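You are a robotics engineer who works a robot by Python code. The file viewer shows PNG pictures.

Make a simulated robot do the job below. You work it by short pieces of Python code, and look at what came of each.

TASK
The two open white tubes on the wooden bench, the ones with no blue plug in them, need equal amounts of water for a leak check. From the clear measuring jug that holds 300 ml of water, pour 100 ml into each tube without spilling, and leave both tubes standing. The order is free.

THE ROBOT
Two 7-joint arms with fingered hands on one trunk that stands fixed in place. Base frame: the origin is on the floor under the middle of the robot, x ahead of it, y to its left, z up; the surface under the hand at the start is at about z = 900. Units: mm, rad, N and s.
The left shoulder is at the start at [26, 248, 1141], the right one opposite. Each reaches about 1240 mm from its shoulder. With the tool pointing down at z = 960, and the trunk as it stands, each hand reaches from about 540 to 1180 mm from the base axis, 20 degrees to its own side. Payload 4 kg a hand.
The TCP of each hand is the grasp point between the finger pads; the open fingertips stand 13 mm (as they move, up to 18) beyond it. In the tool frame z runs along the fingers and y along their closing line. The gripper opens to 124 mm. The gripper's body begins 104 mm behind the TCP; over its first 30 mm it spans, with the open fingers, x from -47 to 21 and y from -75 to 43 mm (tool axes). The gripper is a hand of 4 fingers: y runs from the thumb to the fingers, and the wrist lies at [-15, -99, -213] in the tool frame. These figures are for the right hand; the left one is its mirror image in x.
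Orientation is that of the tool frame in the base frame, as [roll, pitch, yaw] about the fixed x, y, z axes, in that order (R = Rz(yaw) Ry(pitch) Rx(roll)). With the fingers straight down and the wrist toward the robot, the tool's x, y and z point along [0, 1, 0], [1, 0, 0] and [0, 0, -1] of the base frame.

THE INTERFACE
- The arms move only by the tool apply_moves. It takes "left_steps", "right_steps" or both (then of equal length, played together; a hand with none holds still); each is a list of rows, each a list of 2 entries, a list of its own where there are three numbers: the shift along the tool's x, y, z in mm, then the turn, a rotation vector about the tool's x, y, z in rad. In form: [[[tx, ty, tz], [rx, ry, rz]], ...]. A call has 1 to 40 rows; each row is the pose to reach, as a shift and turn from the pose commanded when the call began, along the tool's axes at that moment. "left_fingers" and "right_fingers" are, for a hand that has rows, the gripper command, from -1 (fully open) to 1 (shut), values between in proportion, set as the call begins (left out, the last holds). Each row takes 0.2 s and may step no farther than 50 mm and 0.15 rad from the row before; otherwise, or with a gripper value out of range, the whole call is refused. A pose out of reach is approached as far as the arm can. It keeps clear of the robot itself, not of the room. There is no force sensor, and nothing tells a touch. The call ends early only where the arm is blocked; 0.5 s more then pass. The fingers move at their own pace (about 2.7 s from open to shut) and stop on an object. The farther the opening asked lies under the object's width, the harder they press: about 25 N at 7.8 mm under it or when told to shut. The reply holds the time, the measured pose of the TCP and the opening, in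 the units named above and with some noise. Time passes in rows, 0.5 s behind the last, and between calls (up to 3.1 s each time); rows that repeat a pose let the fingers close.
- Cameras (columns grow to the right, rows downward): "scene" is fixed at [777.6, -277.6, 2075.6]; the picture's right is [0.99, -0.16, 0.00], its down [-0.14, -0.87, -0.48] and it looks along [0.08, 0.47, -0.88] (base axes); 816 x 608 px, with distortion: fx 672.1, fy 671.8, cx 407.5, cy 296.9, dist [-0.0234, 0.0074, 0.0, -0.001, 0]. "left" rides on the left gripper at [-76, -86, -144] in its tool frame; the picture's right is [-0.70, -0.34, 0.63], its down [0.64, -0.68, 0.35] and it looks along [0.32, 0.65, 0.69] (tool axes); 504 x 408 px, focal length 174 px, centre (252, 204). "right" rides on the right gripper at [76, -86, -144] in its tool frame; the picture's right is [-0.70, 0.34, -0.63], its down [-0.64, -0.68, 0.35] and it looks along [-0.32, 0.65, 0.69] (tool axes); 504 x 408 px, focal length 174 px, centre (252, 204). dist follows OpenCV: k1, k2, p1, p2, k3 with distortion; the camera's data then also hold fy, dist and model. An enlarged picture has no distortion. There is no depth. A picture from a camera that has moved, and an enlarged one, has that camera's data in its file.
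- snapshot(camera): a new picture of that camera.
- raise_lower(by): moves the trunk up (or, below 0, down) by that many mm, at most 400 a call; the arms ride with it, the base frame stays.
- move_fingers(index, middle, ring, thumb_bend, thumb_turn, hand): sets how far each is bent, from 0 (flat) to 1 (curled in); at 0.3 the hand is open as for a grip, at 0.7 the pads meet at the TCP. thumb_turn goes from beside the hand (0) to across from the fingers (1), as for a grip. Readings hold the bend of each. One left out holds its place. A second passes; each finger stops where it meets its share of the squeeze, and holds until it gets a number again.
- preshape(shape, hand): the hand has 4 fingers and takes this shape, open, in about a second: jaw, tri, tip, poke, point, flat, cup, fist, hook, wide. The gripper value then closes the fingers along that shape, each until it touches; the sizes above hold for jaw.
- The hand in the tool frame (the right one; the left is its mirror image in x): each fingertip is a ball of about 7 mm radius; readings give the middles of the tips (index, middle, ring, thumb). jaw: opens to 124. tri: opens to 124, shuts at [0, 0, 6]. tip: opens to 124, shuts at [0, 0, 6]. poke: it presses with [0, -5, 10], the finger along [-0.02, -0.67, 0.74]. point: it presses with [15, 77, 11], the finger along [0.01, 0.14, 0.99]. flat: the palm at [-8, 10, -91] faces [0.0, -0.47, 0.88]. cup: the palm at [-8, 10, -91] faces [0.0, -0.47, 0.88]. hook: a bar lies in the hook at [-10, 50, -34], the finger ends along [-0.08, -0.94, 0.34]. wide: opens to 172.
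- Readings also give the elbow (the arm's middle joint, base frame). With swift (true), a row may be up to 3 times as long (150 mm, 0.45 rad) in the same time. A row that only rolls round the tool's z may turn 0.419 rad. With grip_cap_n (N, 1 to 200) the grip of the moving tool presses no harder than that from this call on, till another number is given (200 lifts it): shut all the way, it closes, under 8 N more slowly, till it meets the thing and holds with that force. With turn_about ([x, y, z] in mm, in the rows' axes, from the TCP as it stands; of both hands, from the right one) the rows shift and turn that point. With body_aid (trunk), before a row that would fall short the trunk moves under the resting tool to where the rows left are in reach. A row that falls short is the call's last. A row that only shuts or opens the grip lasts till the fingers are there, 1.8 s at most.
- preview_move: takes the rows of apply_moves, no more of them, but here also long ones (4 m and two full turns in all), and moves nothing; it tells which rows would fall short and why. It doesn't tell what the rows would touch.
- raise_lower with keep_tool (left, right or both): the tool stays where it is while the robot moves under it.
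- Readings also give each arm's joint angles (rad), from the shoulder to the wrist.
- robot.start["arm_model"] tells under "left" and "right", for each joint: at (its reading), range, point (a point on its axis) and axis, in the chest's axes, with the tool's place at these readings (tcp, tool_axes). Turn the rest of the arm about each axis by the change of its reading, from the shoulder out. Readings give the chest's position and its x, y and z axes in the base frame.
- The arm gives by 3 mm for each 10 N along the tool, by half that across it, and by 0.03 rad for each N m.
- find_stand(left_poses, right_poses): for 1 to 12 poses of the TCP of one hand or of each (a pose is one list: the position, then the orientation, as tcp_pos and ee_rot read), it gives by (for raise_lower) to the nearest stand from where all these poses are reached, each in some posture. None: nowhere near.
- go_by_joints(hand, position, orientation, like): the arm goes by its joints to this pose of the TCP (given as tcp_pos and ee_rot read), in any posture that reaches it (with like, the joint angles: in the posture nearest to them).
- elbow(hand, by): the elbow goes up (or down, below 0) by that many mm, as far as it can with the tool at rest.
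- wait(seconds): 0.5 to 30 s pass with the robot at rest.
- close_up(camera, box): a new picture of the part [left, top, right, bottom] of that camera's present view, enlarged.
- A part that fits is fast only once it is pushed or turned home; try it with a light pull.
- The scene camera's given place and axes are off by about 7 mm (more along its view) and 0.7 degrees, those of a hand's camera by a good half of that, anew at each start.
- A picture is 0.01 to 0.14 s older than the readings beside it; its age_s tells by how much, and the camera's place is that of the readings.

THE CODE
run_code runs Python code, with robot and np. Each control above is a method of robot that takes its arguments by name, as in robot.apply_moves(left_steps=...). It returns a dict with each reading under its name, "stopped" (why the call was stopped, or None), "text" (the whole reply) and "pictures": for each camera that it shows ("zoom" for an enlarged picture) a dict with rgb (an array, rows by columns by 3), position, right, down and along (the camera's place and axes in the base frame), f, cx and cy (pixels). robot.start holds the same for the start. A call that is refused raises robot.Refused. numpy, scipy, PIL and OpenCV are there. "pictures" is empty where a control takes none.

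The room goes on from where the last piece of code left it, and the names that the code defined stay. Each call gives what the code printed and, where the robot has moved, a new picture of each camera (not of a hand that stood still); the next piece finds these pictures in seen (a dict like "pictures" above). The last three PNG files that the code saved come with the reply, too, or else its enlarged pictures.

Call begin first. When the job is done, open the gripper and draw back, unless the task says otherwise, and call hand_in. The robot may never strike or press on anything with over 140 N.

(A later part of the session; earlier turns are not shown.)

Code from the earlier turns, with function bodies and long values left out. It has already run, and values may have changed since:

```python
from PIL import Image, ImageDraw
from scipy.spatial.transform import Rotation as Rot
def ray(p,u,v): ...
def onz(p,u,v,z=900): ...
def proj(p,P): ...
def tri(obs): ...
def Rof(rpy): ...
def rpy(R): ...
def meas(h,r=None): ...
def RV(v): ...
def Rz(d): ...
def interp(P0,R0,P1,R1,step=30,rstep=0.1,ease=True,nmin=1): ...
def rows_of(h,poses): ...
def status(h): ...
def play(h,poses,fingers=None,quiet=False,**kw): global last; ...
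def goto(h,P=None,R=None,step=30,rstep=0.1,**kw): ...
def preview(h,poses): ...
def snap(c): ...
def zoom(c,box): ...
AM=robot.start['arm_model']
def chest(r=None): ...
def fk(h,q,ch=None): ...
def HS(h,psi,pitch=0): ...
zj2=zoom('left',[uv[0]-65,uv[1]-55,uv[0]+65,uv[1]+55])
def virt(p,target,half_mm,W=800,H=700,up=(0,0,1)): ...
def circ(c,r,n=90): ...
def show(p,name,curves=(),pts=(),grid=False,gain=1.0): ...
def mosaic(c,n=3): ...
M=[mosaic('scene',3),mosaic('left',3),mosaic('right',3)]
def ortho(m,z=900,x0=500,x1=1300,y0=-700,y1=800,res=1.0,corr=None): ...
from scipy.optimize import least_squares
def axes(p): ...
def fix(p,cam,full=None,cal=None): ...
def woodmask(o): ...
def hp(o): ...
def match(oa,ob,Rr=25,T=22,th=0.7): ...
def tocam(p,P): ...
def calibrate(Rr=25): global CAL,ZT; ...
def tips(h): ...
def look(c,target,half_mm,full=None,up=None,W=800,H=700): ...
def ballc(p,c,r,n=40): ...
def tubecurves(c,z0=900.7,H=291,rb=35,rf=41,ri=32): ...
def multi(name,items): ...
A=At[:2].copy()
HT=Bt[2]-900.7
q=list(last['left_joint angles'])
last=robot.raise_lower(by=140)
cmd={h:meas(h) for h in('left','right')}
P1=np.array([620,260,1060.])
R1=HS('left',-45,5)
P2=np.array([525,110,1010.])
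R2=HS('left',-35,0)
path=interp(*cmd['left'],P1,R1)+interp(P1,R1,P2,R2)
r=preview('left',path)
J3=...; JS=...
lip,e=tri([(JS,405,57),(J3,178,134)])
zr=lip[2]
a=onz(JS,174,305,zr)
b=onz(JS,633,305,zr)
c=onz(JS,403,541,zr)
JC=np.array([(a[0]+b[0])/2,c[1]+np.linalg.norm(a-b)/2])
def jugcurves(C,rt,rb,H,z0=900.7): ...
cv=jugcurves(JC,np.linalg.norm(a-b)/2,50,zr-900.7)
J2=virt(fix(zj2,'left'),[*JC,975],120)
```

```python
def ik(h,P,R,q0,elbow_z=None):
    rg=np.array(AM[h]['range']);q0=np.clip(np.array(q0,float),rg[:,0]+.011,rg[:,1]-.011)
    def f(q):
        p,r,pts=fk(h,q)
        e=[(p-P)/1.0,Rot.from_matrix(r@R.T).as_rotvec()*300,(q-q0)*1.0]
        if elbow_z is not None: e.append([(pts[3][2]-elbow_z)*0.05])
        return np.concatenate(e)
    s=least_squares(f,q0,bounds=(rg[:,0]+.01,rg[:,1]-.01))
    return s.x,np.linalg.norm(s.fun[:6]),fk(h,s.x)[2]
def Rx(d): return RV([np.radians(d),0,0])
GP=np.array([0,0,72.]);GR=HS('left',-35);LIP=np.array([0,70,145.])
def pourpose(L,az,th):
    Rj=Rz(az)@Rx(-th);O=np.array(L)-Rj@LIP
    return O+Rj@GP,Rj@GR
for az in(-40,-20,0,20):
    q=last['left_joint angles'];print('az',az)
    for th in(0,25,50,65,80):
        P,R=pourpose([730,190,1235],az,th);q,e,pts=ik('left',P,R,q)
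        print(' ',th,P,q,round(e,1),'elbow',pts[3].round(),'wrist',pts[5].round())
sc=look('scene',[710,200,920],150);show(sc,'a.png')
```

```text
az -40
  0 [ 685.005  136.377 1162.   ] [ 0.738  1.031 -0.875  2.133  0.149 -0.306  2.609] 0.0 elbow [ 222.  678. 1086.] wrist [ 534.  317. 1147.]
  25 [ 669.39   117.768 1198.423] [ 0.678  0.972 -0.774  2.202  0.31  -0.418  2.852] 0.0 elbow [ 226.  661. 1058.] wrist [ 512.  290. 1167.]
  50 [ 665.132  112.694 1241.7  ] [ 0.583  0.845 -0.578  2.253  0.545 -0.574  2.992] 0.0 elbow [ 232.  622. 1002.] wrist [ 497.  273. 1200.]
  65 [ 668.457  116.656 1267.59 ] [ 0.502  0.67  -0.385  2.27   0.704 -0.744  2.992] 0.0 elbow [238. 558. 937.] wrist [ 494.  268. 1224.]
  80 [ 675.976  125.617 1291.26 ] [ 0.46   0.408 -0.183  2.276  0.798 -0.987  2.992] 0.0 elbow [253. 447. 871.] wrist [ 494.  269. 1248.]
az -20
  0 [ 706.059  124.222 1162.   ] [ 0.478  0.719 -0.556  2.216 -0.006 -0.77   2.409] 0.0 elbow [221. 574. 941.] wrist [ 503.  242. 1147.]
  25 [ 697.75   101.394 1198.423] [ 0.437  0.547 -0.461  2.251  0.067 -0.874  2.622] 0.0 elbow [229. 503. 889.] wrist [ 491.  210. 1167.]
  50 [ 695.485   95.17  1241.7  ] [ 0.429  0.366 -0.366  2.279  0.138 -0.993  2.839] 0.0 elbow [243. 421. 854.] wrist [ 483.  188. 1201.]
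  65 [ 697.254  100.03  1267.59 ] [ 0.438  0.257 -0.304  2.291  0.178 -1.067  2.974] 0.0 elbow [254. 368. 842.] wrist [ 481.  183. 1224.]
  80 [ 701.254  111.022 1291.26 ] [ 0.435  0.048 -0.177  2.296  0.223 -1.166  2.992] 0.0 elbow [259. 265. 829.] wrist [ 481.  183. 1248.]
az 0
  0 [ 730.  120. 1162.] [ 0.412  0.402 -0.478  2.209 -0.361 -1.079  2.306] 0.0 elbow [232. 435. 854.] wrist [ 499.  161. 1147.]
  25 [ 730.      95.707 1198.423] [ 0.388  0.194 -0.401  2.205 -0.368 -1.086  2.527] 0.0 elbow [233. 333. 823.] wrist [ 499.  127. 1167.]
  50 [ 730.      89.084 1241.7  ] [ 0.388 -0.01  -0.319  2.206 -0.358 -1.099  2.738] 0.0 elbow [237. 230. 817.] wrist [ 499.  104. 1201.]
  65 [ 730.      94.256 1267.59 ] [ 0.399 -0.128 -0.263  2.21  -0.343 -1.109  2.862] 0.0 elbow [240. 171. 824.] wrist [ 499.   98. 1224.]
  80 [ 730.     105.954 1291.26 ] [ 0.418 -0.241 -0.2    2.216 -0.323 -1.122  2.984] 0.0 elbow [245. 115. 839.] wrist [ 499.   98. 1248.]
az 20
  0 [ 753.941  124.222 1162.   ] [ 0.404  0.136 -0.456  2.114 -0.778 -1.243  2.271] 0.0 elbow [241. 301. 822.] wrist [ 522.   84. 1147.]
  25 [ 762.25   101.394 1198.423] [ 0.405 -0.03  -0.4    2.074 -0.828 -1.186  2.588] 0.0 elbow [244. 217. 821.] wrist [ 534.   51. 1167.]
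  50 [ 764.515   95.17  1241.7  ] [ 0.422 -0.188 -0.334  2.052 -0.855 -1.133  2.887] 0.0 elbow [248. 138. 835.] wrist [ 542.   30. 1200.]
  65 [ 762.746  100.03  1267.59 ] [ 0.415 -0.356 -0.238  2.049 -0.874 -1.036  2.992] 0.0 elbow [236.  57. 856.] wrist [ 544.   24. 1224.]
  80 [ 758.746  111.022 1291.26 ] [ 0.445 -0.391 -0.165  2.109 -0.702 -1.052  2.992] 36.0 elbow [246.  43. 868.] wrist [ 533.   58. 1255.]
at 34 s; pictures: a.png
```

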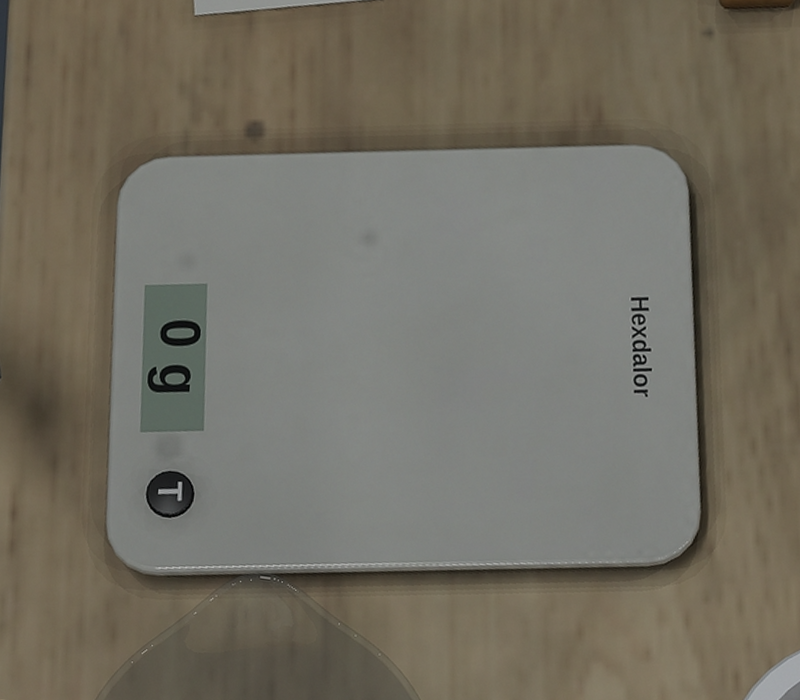

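```python
import copy
def ik_free(h,P,R,q0,sw):
    # sw: swivel angle in deg, 0 = elbow down, 90 = elbow outward
    def f(q):
        p,r,pts=fk(h,q);s,e,w=pts[1],pts[3],pts[5]
        a=(w-s)/np.linalg.norm(w-s);d=np.array([0,0,-1.]);d-=a*(a@d);d/=np.linalg.norm(d)
        o=np.cross(a,d)*(1 if h=='left' else -1)
        return np.r_[p-P,Rot.from_matrix(r@R.T).as_rotvec()*300,(np.degrees(np.arctan2((e-s)@o,(e-s)@d))-sw)*2,(q-q0)*.01]
    s=least_squares(f,q0);return s.x,fk(h,s.x)[2]
wr=lambda a:(a+np.pi)%(2*np.pi)-np.pi
keys={'pre':(np.array([*JC,973])-GR[:,2]*110,GR),'grasp':(np.array([*JC,973]),GR),'lift':(np.array([*JC,1150]),GR)}
for az in(-60,-30,0,20):
    for th in(40,80): keys[f'az{az} th{th}']=pourpose([730,190,1235],az,th)
for k,(P,R) in keys.items():
    print(k)
    for sw in(0,25,50,75,100):
        q,pts=ik_free('left',P,R,np.array([.4,.5,-.5,2.2,0,-.9,2.6]),sw)
        if q[5]>0: q[4]+=np.pi;q[5]*=-1;q[6]+=np.pi
        q=wr(q);print('   ',sw,q.round(2),'| flip',wr(np.array([q[4]+np.pi,-q[5],q[6]+np.pi])).round(2),'elb',pts[3].round())
```

```text
pre
    0 [-0.2   0.08 -0.38  2.26 -0.78 -0.63  2.24] | flip [ 2.36  0.63 -0.9 ] elb [-60. 274. 769.]
    25 [-0.    0.41 -0.65  2.26 -0.9  -0.94  2.63] | flip [ 2.24  0.94 -0.51] elb [ 35. 434. 800.]
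    50 [ 0.33  0.66 -1.04  2.26 -0.87 -1.26  2.92] | flip [ 2.27  1.26 -0.22] elb [163. 543. 886.]
    75 [ 0.81  0.77 -1.58  2.26 -0.76 -1.55 -3.08] | flip [2.38 1.55 0.06] elb [ 298.  581. 1011.]
    100 [ 1.3   0.66 -2.11  2.26 -0.57 -1.81 -2.76] | flip [2.57 1.81 0.38] elb [ 417.  541. 1151.]
grasp
    0 [-0.   -0.   -0.44  2.06 -0.83 -0.67  2.28] | flip [ 2.31  0.67 -0.86] elb [ 41. 230. 765.]
    25 [ 0.2   0.3  -0.72  2.06 -0.87 -0.96  2.63] | flip [ 2.27  0.96 -0.51] elb [134. 377. 797.]
    50 [ 0.51  0.52 -1.1   2.06 -0.8  -1.25  2.92] | flip [ 2.34  1.25 -0.22] elb [249. 478. 886.]
    75 [ 0.92  0.61 -1.57  2.06 -0.65 -1.51 -3.07] | flip [2.49 1.51 0.07] elb [ 364.  514. 1015.]
    100 [ 1.34  0.52 -2.04  2.06 -0.43 -1.71 -2.74] | flip [2.71 1.71 0.4 ] elb [ 458.  478. 1161.]
lift
    0 [ 0.2  -0.09 -0.43  2.25 -0.59 -0.98  1.93] | flip [ 2.55  0.98 -1.21] elb [141. 183. 785.]
    25 [ 0.39  0.23 -0.67  2.25 -0.6  -1.21  2.3 ] | flip [ 2.54  1.21 -0.84] elb [230. 343. 824.]
    50 [ 0.69  0.49 -0.99  2.25 -0.53 -1.43  2.66] | flip [ 2.61  1.43 -0.48] elb [325. 463. 933.]
    75 [ 1.11  0.62 -1.43  2.25 -0.39 -1.61  3.02] | flip [ 2.75  1.61 -0.12] elb [ 407.  520. 1091.]
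    100 [ 1.56  0.58 -1.92  2.25 -0.19 -1.72 -2.87] | flip [2.95 1.72 0.27] elb [ 461.  503. 1270.]
az-60 th40
    0 [ 0.39  0.07  0.18  2.11  1.27 -1.38  1.67] | flip [-1.88  1.38 -1.47] elb [239. 291. 820.]
    25 [ 0.37  0.44 -0.05  2.11  1.42 -1.    1.76] | flip [-1.72  1.   -1.38] elb [212. 465. 858.]
    50 [ 0.46  0.79 -0.35  2.11  1.59 -0.61  1.8 ] | flip [-1.55  0.61 -1.34] elb [204. 609. 966.]
    75 [ 0.82  1.1  -0.89  2.11  1.98 -0.22  1.59] | flip [-1.17  0.22 -1.55] elb [ 216.  696. 1123.]
    100 [ 1.68  1.16 -1.92  2.11 -1.98 -0.22 -0.56] | flip [1.16 0.22 2.58] elb [ 246.  710. 1300.]
az-60 th80
    0 [ 0.48  0.08  0.17  2.16  1.25 -1.44  2.5 ] | flip [-1.89  1.44 -0.64] elb [279. 297. 843.]
    25 [ 0.46  0.45 -0.06  2.16  1.4  -1.06  2.6 ] | flip [-1.74  1.06 -0.54] elb [249. 472. 882.]
    50 [ 0.56  0.82 -0.35  2.16  1.55 -0.66  2.65] | flip [-1.59  0.66 -0.49] elb [230. 616. 993.]
    75 [ 0.94  1.12 -0.91  2.16  1.82 -0.27  2.55] | flip [-1.32  0.27 -0.59] elb [ 225.  701. 1155.]
    100 [ 1.85  1.17 -1.98  2.16 -2.03 -0.17  0.28] | flip [ 1.12  0.17 -2.86] elb [ 236.  712. 1337.]
az-30 th40
    0 [ 0.31 -0.01 -0.02  2.26  0.55 -1.1   1.99] | flip [-2.6   1.1  -1.16] elb [201. 242. 801.]
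    25 [ 0.36  0.37 -0.24  2.26  0.47 -0.89  2.41] | flip [-2.67  0.89 -0.73] elb [213. 426. 841.]
    50 [ 0.53  0.72 -0.55  2.26  0.26 -0.74  2.93] | flip [-2.88  0.74 -0.21] elb [238. 575. 953.]
    75 [ 0.95  0.99 -1.09  2.26 -0.05 -0.7  -2.73] | flip [3.09 0.7  0.41] elb [ 273.  662. 1117.]
    100 [ 1.66  1.02 -1.91  2.26 -0.34 -0.78 -2.13] | flip [2.8  0.78 1.01] elb [ 311.  669. 1302.]
az-30 th80
    0 [ 0.42 -0.02 -0.04  2.3   0.51 -1.23  2.77] | flip [-2.63  1.23 -0.38] elb [253. 236. 825.]
    25 [ 0.48  0.36 -0.26  2.3   0.49 -1.03 -3.12] | flip [-2.66  1.03  0.02] elb [264. 421. 866.]
    50 [ 0.65  0.71 -0.56  2.3   0.36 -0.86 -2.66] | flip [-2.78  0.86  0.48] elb [279. 572. 982.]
    75 [ 1.08  0.98 -1.09  2.3   0.12 -0.76 -2.1 ] | flip [-3.02  0.76  1.04] elb [ 296.  659. 1150.]
    100 [ 1.78  1.01 -1.9   2.3  -0.17 -0.77 -1.51] | flip [2.98 0.77 1.64] elb [ 311.  666. 1339.]
az0 th40
    0 [ 0.33 -0.09 -0.25  2.2  -0.35 -1.03  2.46] | flip [ 2.8   1.03 -0.68] elb [211. 190. 808.]
    25 [ 0.47  0.26 -0.49  2.2  -0.37 -1.17  2.88] | flip [ 2.77  1.17 -0.26] elb [266. 363. 848.]
    50 [ 0.72  0.56 -0.81  2.2  -0.33 -1.31 -3.  ] | flip [2.81 1.31 0.14] elb [326. 499. 958.]
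    75 [ 1.12  0.75 -1.29  2.2  -0.24 -1.42 -2.61] | flip [2.91 1.42 0.53] elb [ 379.  573. 1120.]
    100 [ 1.64  0.74 -1.87  2.2  -0.11 -1.49 -2.21] | flip [3.03 1.49 0.93] elb [ 415.  571. 1301.]
az0 th80
    0 [ 0.44 -0.13 -0.26  2.22 -0.33 -1.16  3.11] | flip [ 2.82  1.16 -0.03] elb [261. 170. 836.]
    25 [ 0.58  0.22 -0.49  2.22 -0.3  -1.29 -2.76] | flip [2.84 1.29 0.38] elb [316. 343. 876.]
    50 [ 0.82  0.52 -0.81  2.22 -0.22 -1.39 -2.36] | flip [2.92 1.39 0.78] elb [366. 482. 989.]
    75 [ 1.22  0.71 -1.26  2.22 -0.11 -1.46 -1.96] | flip [3.03 1.46 1.18] elb [ 402.  560. 1153.]
    100 [ 1.72  0.73 -1.82  2.22  0.02 -1.48 -1.56] | flip [-3.13  1.48  1.58] elb [ 418.  564. 1338.]
az20 th40
    0 [ 0.4  -0.15 -0.34  2.06 -0.85 -1.13  2.75] | flip [ 2.29  1.13 -0.4 ] elb [240. 154. 828.]
    25 [ 0.56  0.17 -0.59  2.06 -0.73 -1.41  3.03] | flip [ 2.41  1.41 -0.11] elb [310. 313. 865.]
    50 [ 0.82  0.43 -0.92  2.06 -0.55 -1.64 -2.95] | flip [2.6  1.64 0.2 ] elb [378. 436. 971.]
    75 [ 1.19  0.58 -1.35  2.06 -0.29 -1.8  -2.59] | flip [2.85 1.8  0.55] elb [ 433.  503. 1126.]
    100 [ 1.62  0.57 -1.84  2.06  0.02 -1.85 -2.19] | flip [-3.12  1.85  0.95] elb [ 464.  499. 1300.]
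az20 th80
    0 [ 0.51 -0.2  -0.34  2.05 -0.81 -1.21 -2.93] | flip [2.33 1.21 0.21] elb [284. 132. 858.]
    25 [ 0.66  0.12 -0.58  2.05 -0.67 -1.47 -2.64] | flip [2.47 1.47 0.5 ] elb [352. 290. 896.]
    50 [ 0.91  0.39 -0.9   2.05 -0.47 -1.68 -2.31] | flip [2.68 1.68 0.83] elb [ 411.  417. 1003.]
    75 [ 1.27  0.55 -1.31  2.05 -0.19 -1.81 -1.94] | flip [2.95 1.81 1.2 ] elb [ 452.  489. 1159.]
    100 [ 1.7   0.56 -1.79  2.05  0.11 -1.83 -1.55] | flip [-3.03  1.83  1.6 ] elb [ 465.  492. 1335.]
at 34 s; pictures: none, as the robot has not moved
```

```python
for az in(-75,-90):
  for th in(0,40,82):
    P,R=pourpose([730,195,1235],az,th);print(az,th,P)
    for sw in(0,25,50,75):
        q,pts=ik_free('left',P,R,np.array([.4,.5,-.5,2.2,1.5,-.9,1.6]),sw)
        print('   ',sw,wr(q).round(2),'elb',pts[3].round(),pts[5].round())
route=[keys['grasp'],keys['lift'],(np.array([600,100,1230.]),Rz(-45)@GR),(np.array([580,195,1250.]),Rz(-90)@GR)]+[pourpose([730,195,1235],-90,t) for t in(45,65,85)]
preview('left',route)
l3=fix(M[3]['full'],'left')
d_l=[virt(fix(t,'left'),[625,195,920],60,up=(1,0,0)) for t in M[1]['tiles']]
img=np.max([d['rgb'] for d in d_l],0);DL=dict(d_l[0]);DL['rgb']=img
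DS=look('scene',[625,195,920],60,up=(1,0,0))
Image.fromarray(np.hstack([DL['rgb'],DS['rgb']])).save('a.png')
```

```text
-75 0 [ 662.385  176.883 1162.   ]
    0 [ 0.48  0.12  0.23  1.83  1.54 -1.54  0.75] elb [279. 316. 846.] [ 642.  411. 1147.]
    25 [ 0.45  0.45 -0.05  1.83  1.8  -1.19  0.72] elb [246. 471. 880.] [ 642.  411. 1147.]
    50 [ 0.54  0.77 -0.39  1.83  2.14 -0.86  0.55] elb [234. 599. 976.] [ 642.  411. 1147.]
    75 [ 0.87  1.04 -0.93  1.83  2.69 -0.62  0.16] elb [ 243.  679. 1116.] [ 642.  411. 1147.]
-75 40 [ 632.879  168.977 1224.074]
    0 [ 0.46  0.11  0.23  1.97  1.53 -1.57  1.58] elb [270. 314. 840.] [ 594.  398. 1186.]
    25 [ 0.43  0.46 -0.02  1.97  1.76 -1.19  1.55] elb [234. 477. 877.] [ 594.  398. 1186.]
    50 [ 0.5   0.81 -0.33  1.97  2.06 -0.84  1.4 ] elb [216. 613. 979.] [ 594.  398. 1186.]
    75 [ 0.84  1.1  -0.88  1.97  2.6  -0.56  1.  ] elb [ 220.  696. 1129.] [ 594.  398. 1186.]
-75 82 [ 650.763  173.769 1294.159]
    0 [ 0.55  0.13  0.22  2.02  1.54 -1.59  2.44] elb [305. 323. 864.] [ 582.  395. 1251.]
    25 [ 0.51  0.49 -0.03  2.02  1.76 -1.21  2.41] elb [265. 488. 902.] [ 582.  395. 1251.]
    50 [ 0.59  0.84 -0.33  2.02  2.05 -0.85  2.27] elb [ 236.  624. 1008.] [ 582.  395. 1251.]
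    75 [ 0.96  1.13 -0.9   2.02  2.57 -0.56  1.87] elb [ 224.  704. 1162.] [ 582.  395. 1251.]
-90 0 [ 660.  195. 1162.]
    0 [ 0.58  0.14  0.21  1.66  1.71 -1.74  0.69] elb [318. 326. 874.] [ 701.  426. 1147.]
    25 [ 0.56  0.45 -0.09  1.66  1.99 -1.42  0.6 ] elb [287. 468. 905.] [ 701.  426. 1147.]
    50 [ 0.66  0.74 -0.46  1.66  2.33 -1.15  0.41] elb [274. 587. 994.] [ 701.  426. 1147.]
    75 [ 0.97  0.98 -1.01  1.66  2.78 -0.96  0.09] elb [ 281.  660. 1124.] [ 701.  426. 1147.]
-90 40 [ 629.453  195.    1224.074]
    0 [ 0.55  0.14  0.23  1.81  1.74 -1.76  1.52] elb [306. 329. 865.] [ 651.  426. 1186.]
    25 [ 0.52  0.47 -0.04  1.81  1.99 -1.42  1.41] elb [268. 481. 900.] [ 651.  426. 1186.]
    50 [ 0.6   0.79 -0.38  1.81  2.31 -1.12  1.21] elb [248. 607. 996.] [ 651.  426. 1186.]
    75 [ 0.94  1.06 -0.94  1.81  2.74 -0.91  0.87] elb [ 248.  684. 1137.] [ 651.  426. 1186.]
-90 82 [ 647.968  195.    1294.159]
    0 [ 0.62  0.16  0.23  1.86  1.77 -1.76  2.37] elb [334. 339. 889.] [ 639.  426. 1251.]
    25 [ 0.59  0.5  -0.04  1.86  2.02 -1.42  2.26] elb [292. 493. 925.] [ 639.  426. 1251.]
    50 [ 0.67  0.83 -0.38  1.86  2.33 -1.12  2.05] elb [ 261.  619. 1024.] [ 639.  426. 1251.]
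    75 [ 1.04  1.09 -0.96  1.86  2.76 -0.91  1.7 ] elb [ 247.  694. 1169.] [ 639.  426. 1251.]
every row is in reach
left fingertips at the last pose, as now bent (base frame): [[662.0, 152.0, 1247.0], [645.0, 152.0, 1246.0], [628.0, 155.0, 1241.0], [644.0, 234.0, 1357.0]]
at 34 s; pictures: scene, a.png
```

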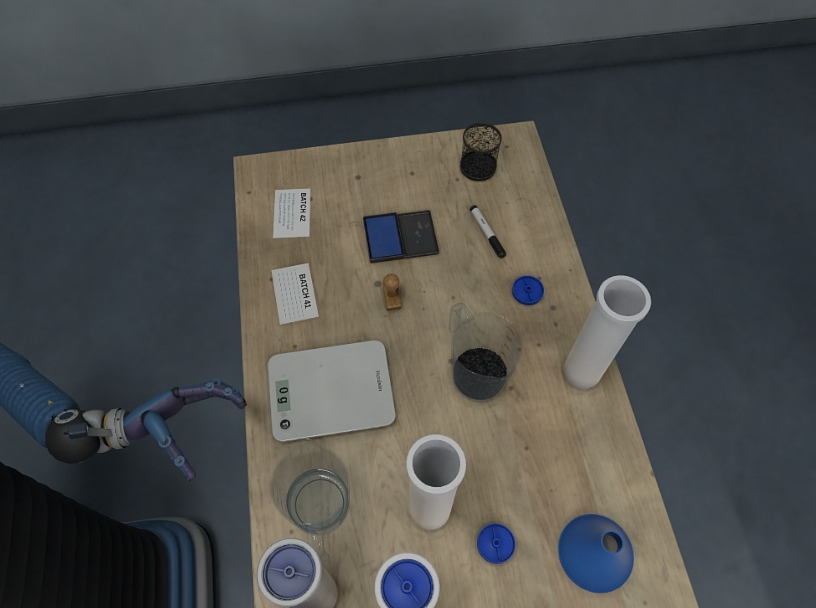

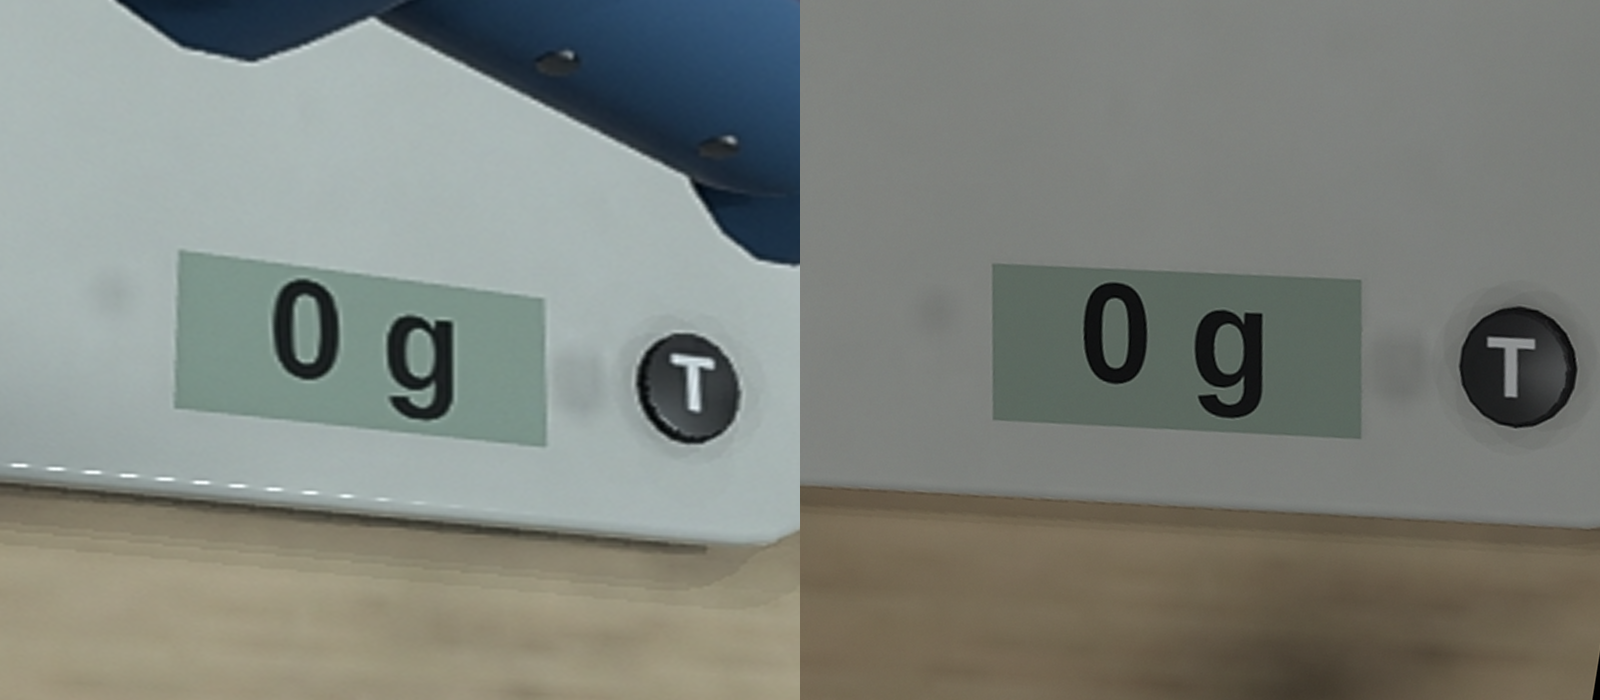

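```python
cs=[tri([(DL,*a),(DS,b[0]-800,b[1])]) for a,b in [((179,250),(992,264)),((545,298),(1361,280)),((547,446),(1361,438)),((174,408),(993,420))]]
for c in cs: print(c)
ZS=np.mean([c[0][2] for c in cs]);print(ZS)
for uv in[(118,160),(690,145),(702,565),(106,575)]: print(onz(sc,*uv,ZS))
RT=HS('left',-55,8)
PA=np.array([*A,1120.])
Pp=PA-RT[:,2]*110
def chain(h,ways,step=30,rstep=0.1):
    P0,R0=cmd[h];out=[]
    for P,R in ways:
        P=np.array(P,float);out+=interp(P0,R0,P,R,step,rstep);P0,R0=P,R
    return out
ways=[([570,170,1080],HS('left',-50,0)),([660,170,1150],RT),(Pp,RT)]
r=preview('left',[(np.array(p,float),R) for p,R in ways]+[(PA,RT)])
if 'every row' in r['text']: play('left',chain('left',ways))
```

```text
(array([636.479, 229.626, 918.615]), [np.float64(0.091820013786419), np.float64(0.09182001378647471)])
(array([636.612, 169.721, 918.732]), [np.float64(0.12603640875755137), np.float64(0.12603640875763994)])
(array([612.885, 169.732, 918.542]), [np.float64(0.13775133104777518), np.float64(0.13775133104782628)])
(array([612.624, 229.645, 918.37 ]), [np.float64(0.10224360265971183), np.float64(0.10224360265983157)])
918.5650139609761
[600.736 282.442 918.565]
[821.211 282.904 918.565]
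[819.949 113.57  918.565]
[601.789 113.796 918.565]
every row is in reach
left fingertips at the last pose, as now bent (base frame): [[910.0, -2.0, 1129.0], [909.0, 0.0, 1112.0], [905.0, 7.0, 1096.0], [794.0, -77.0, 1121.0]]
left t 39.9 pos [ 787.7   53.6 1137.9] err [-1.956  0.928  2.591] roterr [-0.001 -0.002 -0.   ] w 123.7 
   q [0.672, 0.581, -0.703, 2.037, 0.042, -0.869, 2.278] elbow [309.9, 514.0, 952.4] stop None
at 40 s; pictures: scene, left
```

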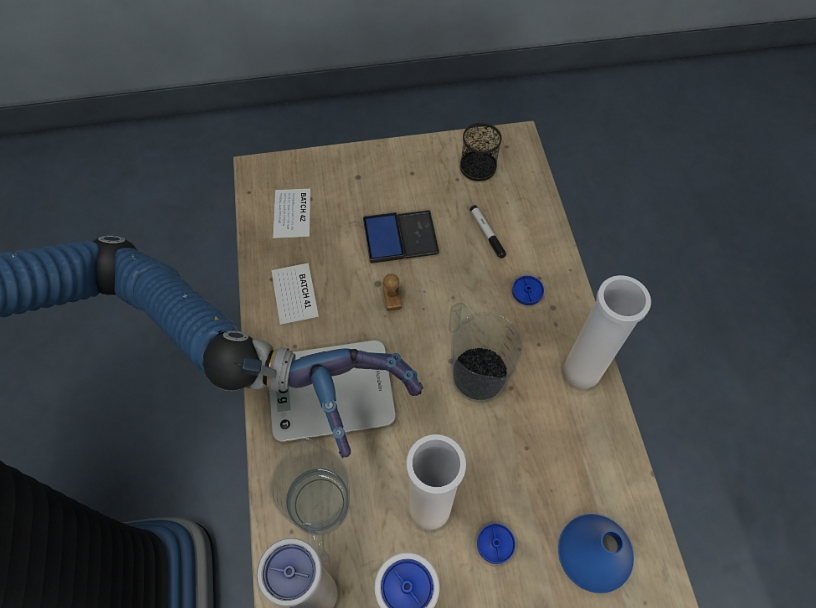

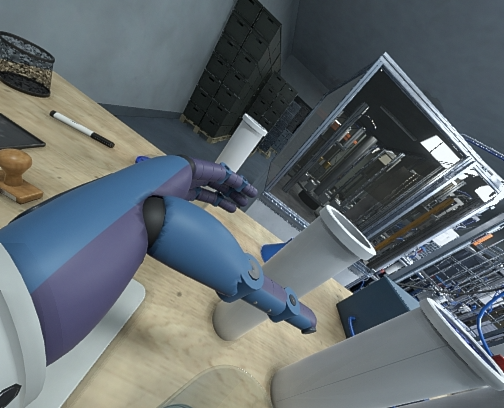

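```python
def hold(h,n=3,**kw): return play(h,[cmd[h]]*n,**kw)
hold('left',4,fingers=-0.6);print(last['left_fingertips'])
off=meas('left')[0]-cmd['left'][0]
goto('left',PA-RT[:,2]*3-off,step=15)
print(tips('left'))
p=look('scene',[*A,1130],100);show(p,'a.png',tubecurves(A,H=HT,rf=39.5,ri=31.5),tips('left'))
p=look('left',[*A,1130],90);show(p,'b.png',tubecurves(A,H=HT,rf=39.5,ri=31.5)+[circ([*A,1120],35)],tips('left'))
```

```text
left t 41.5 pos [ 787.7   53.7 1137.9] err [-1.956  1.028  2.591] roterr [-0.001 -0.002 -0.   ] w 99.9 
   q [0.672, 0.581, -0.703, 2.037, 0.042, -0.869, 2.278] elbow [309.9, 514.0, 952.4] stop None
[[-7.7, 55.8, 5.6], [9.1, 56.9, 5.0], [24.8, 57.9, 0.4], [-0.6, -57.7, 4.7]]
left t 44.2 pos [ 851.2  -36.2 1118.9] err [-1.188 -1.047  1.073] roterr [-0.    -0.001 -0.005] w 99.9 
   q [0.744, 0.387, -0.764, 1.831, -0.051, -0.841, 2.262] elbow [363.3, 422.6, 938.7] stop None
[[ 900.834   -9.864 1125.771]
 [ 900.081   -6.835 1109.216]
 [ 897.077   -0.732 1094.304]
 [ 806.465  -72.949 1118.823]]
at 44 s; pictures: scene, left, a.png, b.png
```

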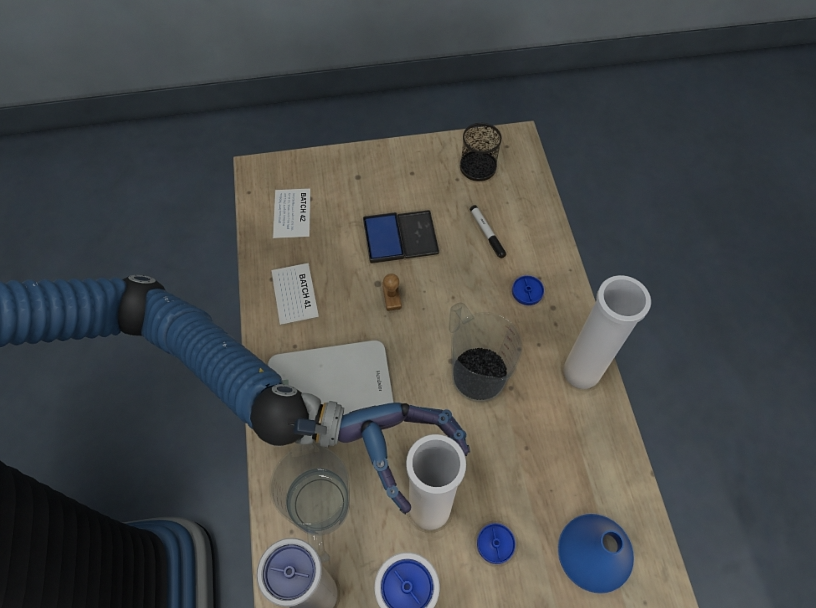

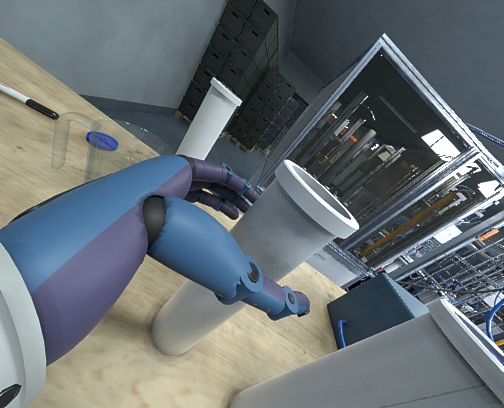

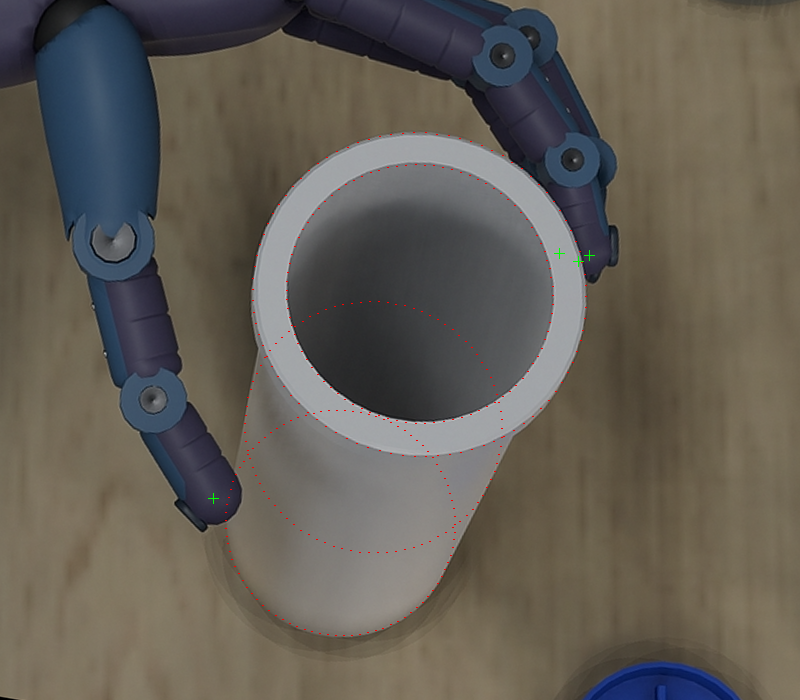

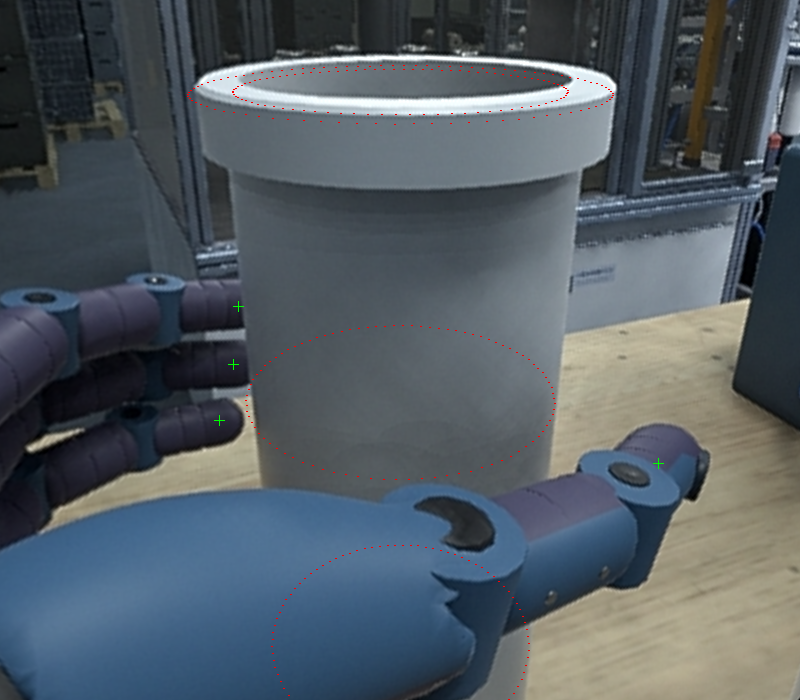

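```python
hold('left',3,fingers=-0.28)
hold('left',8,fingers=1,grip_cap_n=6);print(last['left_fingertips'],last['left_bend'])
hold('left',5,fingers=1,grip_cap_n=15);print(last['left_fingertips'],last['left_bend'])
def tc(c,z0=900.7): return tubecurves(c,z0=z0,H=HT+1,rf=39.5,ri=31.5)
p=look('scene',[*A,1130],100);show(p,'a.png',tc(A),tips('left'))
p=look('left',[*A,1050],170);show(p,'b.png',tc(A),tips('left'))
```

```text
left t 46.4 pos [ 851.5  -36.3 1118.9] err [-0.888 -1.147  1.073] roterr [ 0.001 -0.002 -0.004] w 80.9 
   q [0.744, 0.387, -0.764, 1.831, -0.051, -0.841, 2.262] elbow [363.3, 422.6, 938.7] stop None
left t 48.1 pos [ 851.5  -36.4 1118.9] err [-0.888 -1.247  1.073] roterr [ 0.001 -0.002 -0.004] w 80.9 
   q [0.744, 0.387, -0.764, 1.831, -0.051, -0.841, 2.262] elbow [363.3, 422.6, 938.7] stop None
[[-7.3, 45.8, 5.4], [8.7, 45.0, 5.2], [24.8, 43.7, 0.2], [0.4, -46.8, 5.3]] [0.45, 0.45, 0.46, 0.43, 0.99]
left t 49.2 pos [ 851.5  -36.4 1119. ] err [-0.888 -1.247  1.173] roterr [ 0.001 -0.002 -0.   ] w 81.4 
   q [0.744, 0.387, -0.764, 1.831, -0.052, -0.841, 2.262] elbow [363.3, 422.6, 938.7] stop None
[[-8.2, 44.1, 5.4], [9.7, 43.5, 5.2], [24.7, 43.3, 0.2], [-0.6, -43.0, 7.0]] [0.46, 0.46, 0.47, 0.43, 1.0]
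at 49 s; pictures: scene, left, a.png, b.png
```

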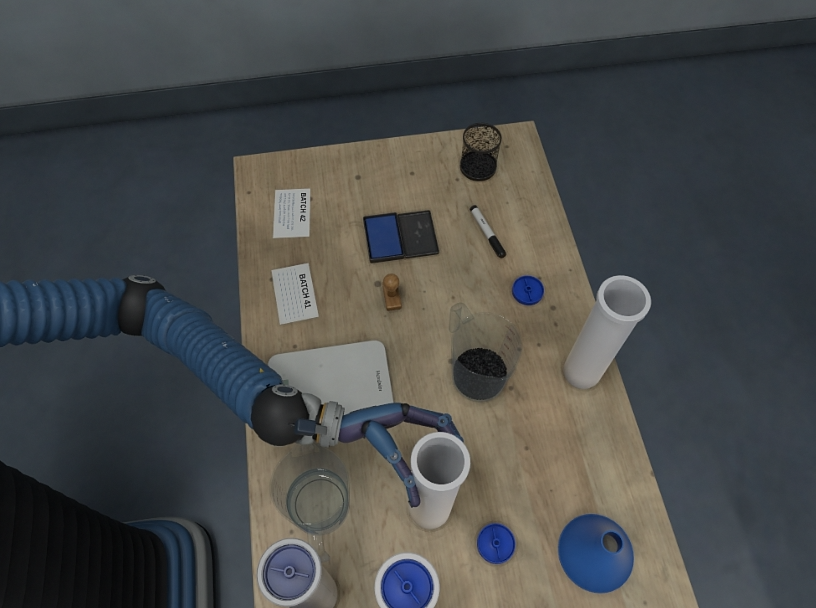

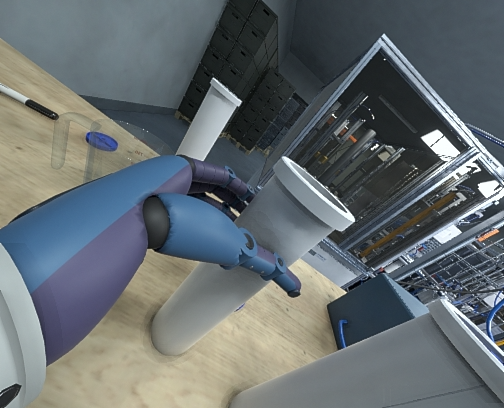

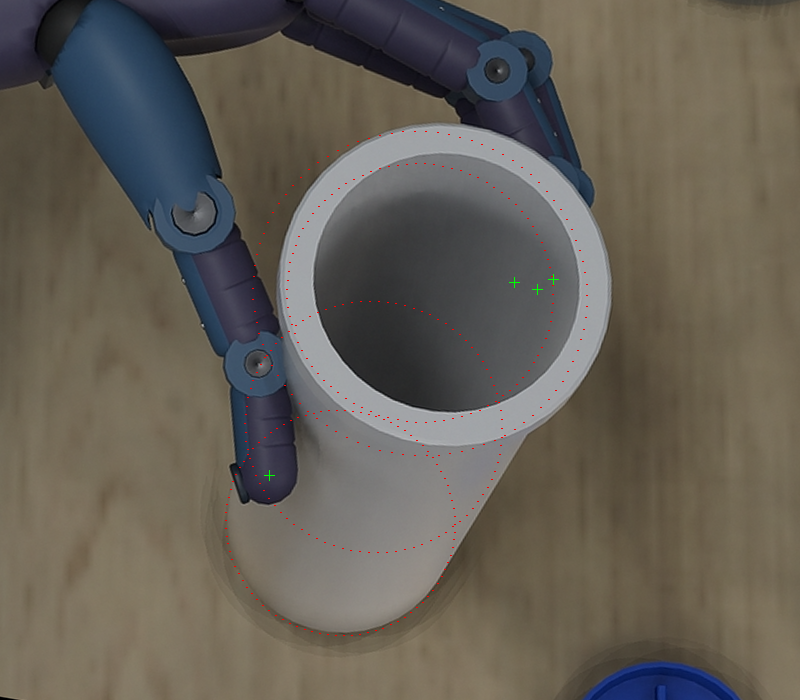

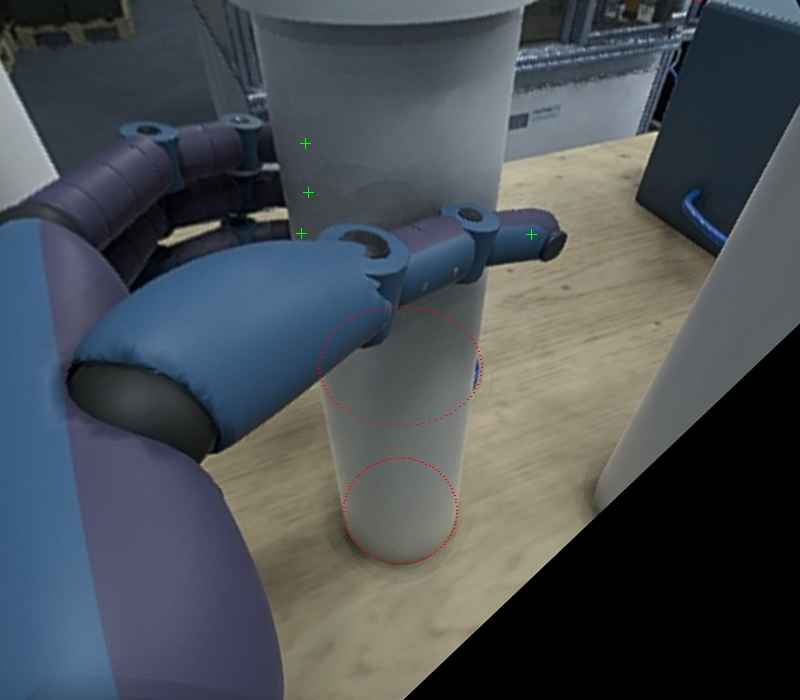

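```python
GA_cmd=(cmd['left'][0].copy(),cmd['left'][1].copy());GA_meas=meas('left')
goto('left',cmd['left'][0]+[0,0,15],step=5);hold('left',3);print(last['left_fingertips'],last['left_bend'])
def tcurves(base,ax):
    ax=np.array(ax,float);ax/=np.linalg.norm(ax);u=np.cross(ax,[0,1,0]);u/=np.linalg.norm(u);v=np.cross(ax,u);t=np.linspace(0,2*np.pi,91)
    return [np.array(base)+ax*h+r*(np.outer(np.cos(t),u)+np.outer(np.sin(t),v)) for h,r in((286.5,39.5),(286.5,31.5),(12,35),(143,35))]
ps=look('scene',[*A,1100],90);show(ps,'a.png',tc(A,915.7),tips('left'))
pl=look('left',[*A,1100],200);show(pl,'b.png',tc(A,915.7),tips('left'))
pr=look('right',[*A,1060],200);show(pr,'c.png',tc(A,915.7),tips('left'))
```

```text
left t 50.5 pos [ 849.3  -35.5 1134.4] err [-3.088 -0.347  1.573] roterr [ 0.    -0.    -0.001] w 81.4 
   q [0.763, 0.394, -0.768, 1.843, -0.031, -0.86, 2.26] elbow [366.5, 423.2, 951.5] stop None
left t 51.1 pos [ 849.8  -35.5 1134.3] err [-2.588 -0.347  1.473] roterr [ 0.    -0.    -0.002] w 81.4 
   q [0.764, 0.394, -0.768, 1.841, -0.031, -0.86, 2.26] elbow [366.5, 423.2, 951.5] stop None
[[-8.2, 44.1, 5.4], [9.7, 43.5, 5.2], [25.6, 43.2, 0.5], [-0.6, -43.0, 7.0]] [0.46, 0.46, 0.47, 0.43, 1.0]
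at 51 s; pictures: scene, left, a.png, b.png, c.png
```

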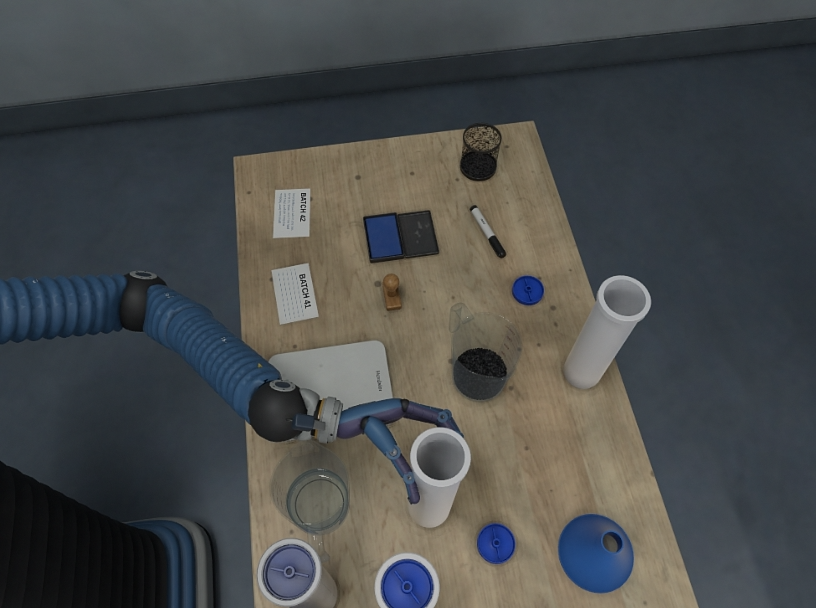

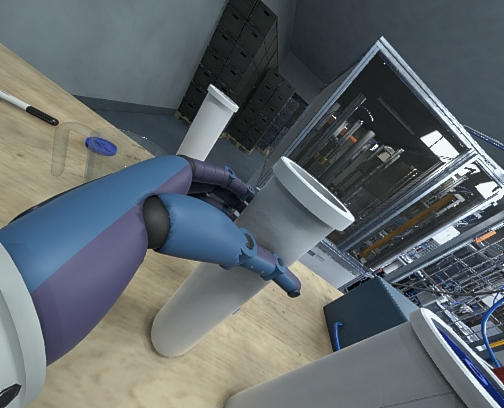

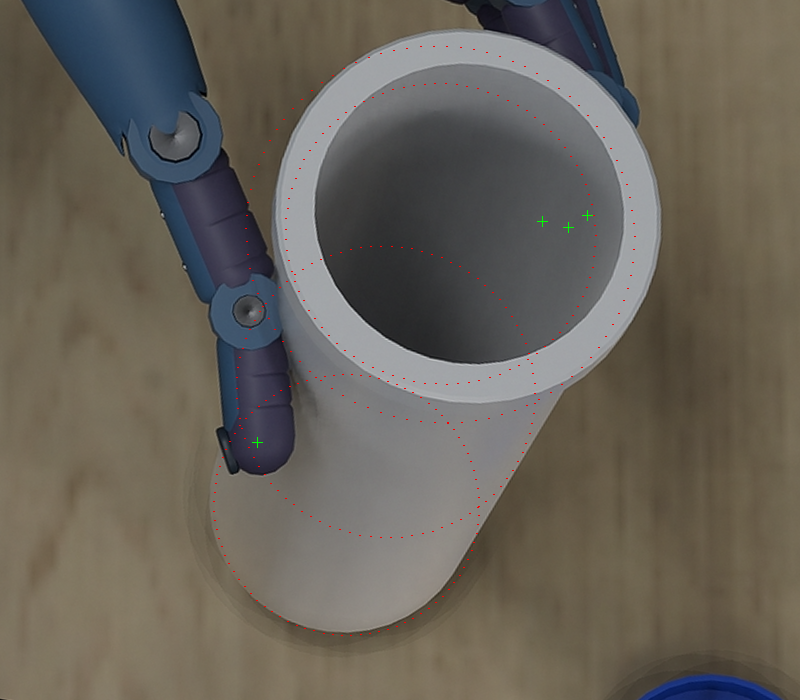

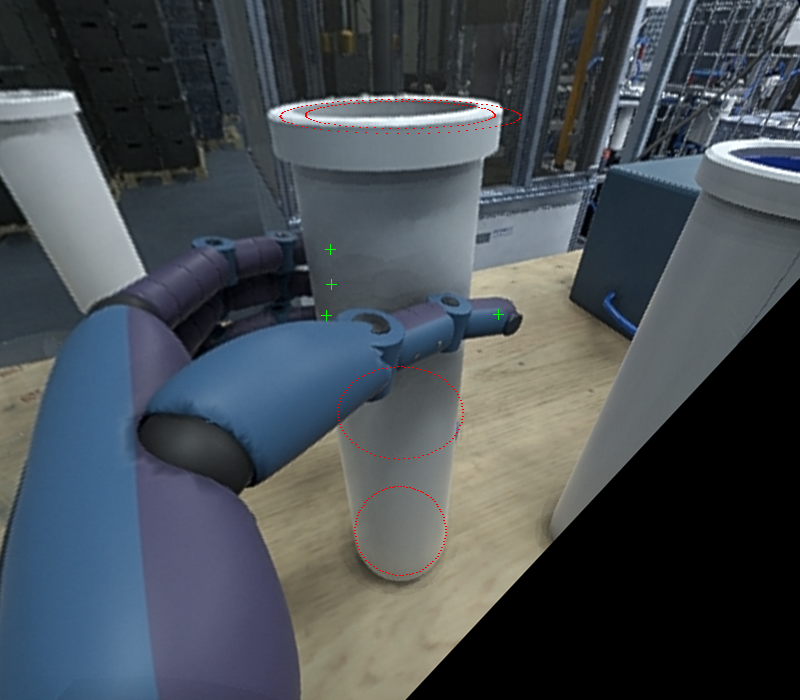

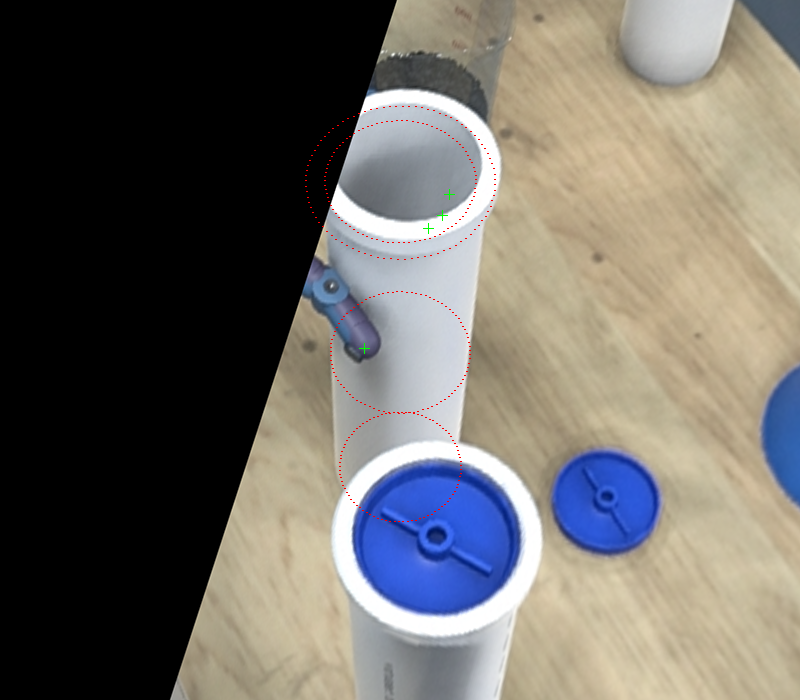

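```python
def inhand(base,top):
    P,R=meas('left');ax=np.array(top,float)-base;ax/=np.linalg.norm(ax)
    return R.T@(np.array(base,float)-P),R.T@ax
def upright(R,axl):
    a=R@axl;v=np.cross(a,[0,0,1]);return RV(v/np.linalg.norm(v)*np.arcsin(np.linalg.norm(v)))@R
top=onz(ps,469,214,915.7+287);print(top)
bl,al=inhand([851.7,-36.2,916.5],top);print(bl,al)
RU=upright(cmd['left'][1],al)
def tubepose(base,R): return np.array(base,float)-R@bl,R
SP=np.array([742,200.])
play('left',chain('left',[tubepose([852,-30,955],RU),tubepose([830,110,960],RU),tubepose([*SP,945],RU),tubepose([*SP,927],RU)],step=25))
def disp(name=None):
    p=look('scene',[625,200,918.6],45,up=(1,0,0),W=300,H=150)
    if name: show(p,name,gain=1.3)
    return p
def tube_now():
    P,R=meas('left');return P+R@bl,R@al
print(tube_now())
ps=look('scene',[*SP,1050],170);show(ps,'a.png',tcurves(*tube_now()))
pl=look('left',[*SP,1080],220);show(pl,'b.png',tcurves(*tube_now()))
```

```text
[ 857.867  -32.651 1202.7  ]
[215.444   1.11   31.993] [-0.99   0.025 -0.137]
left t 56.5 pos [ 735.2  199.1 1147.2] err [-0.213  1.114  2.5  ] roterr [-0.003  0.001  0.   ] w 81.3 
   q [0.52, 0.89, -0.55, 2.166, 0.18, -0.714, 2.316] elbow [208.8, 641.7, 1004.3] stop None
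(array([741.529, 200.492, 929.487]), array([0.001, 0.003, 1.   ]))
at 57 s; pictures: scene, left, a.png, b.png
```

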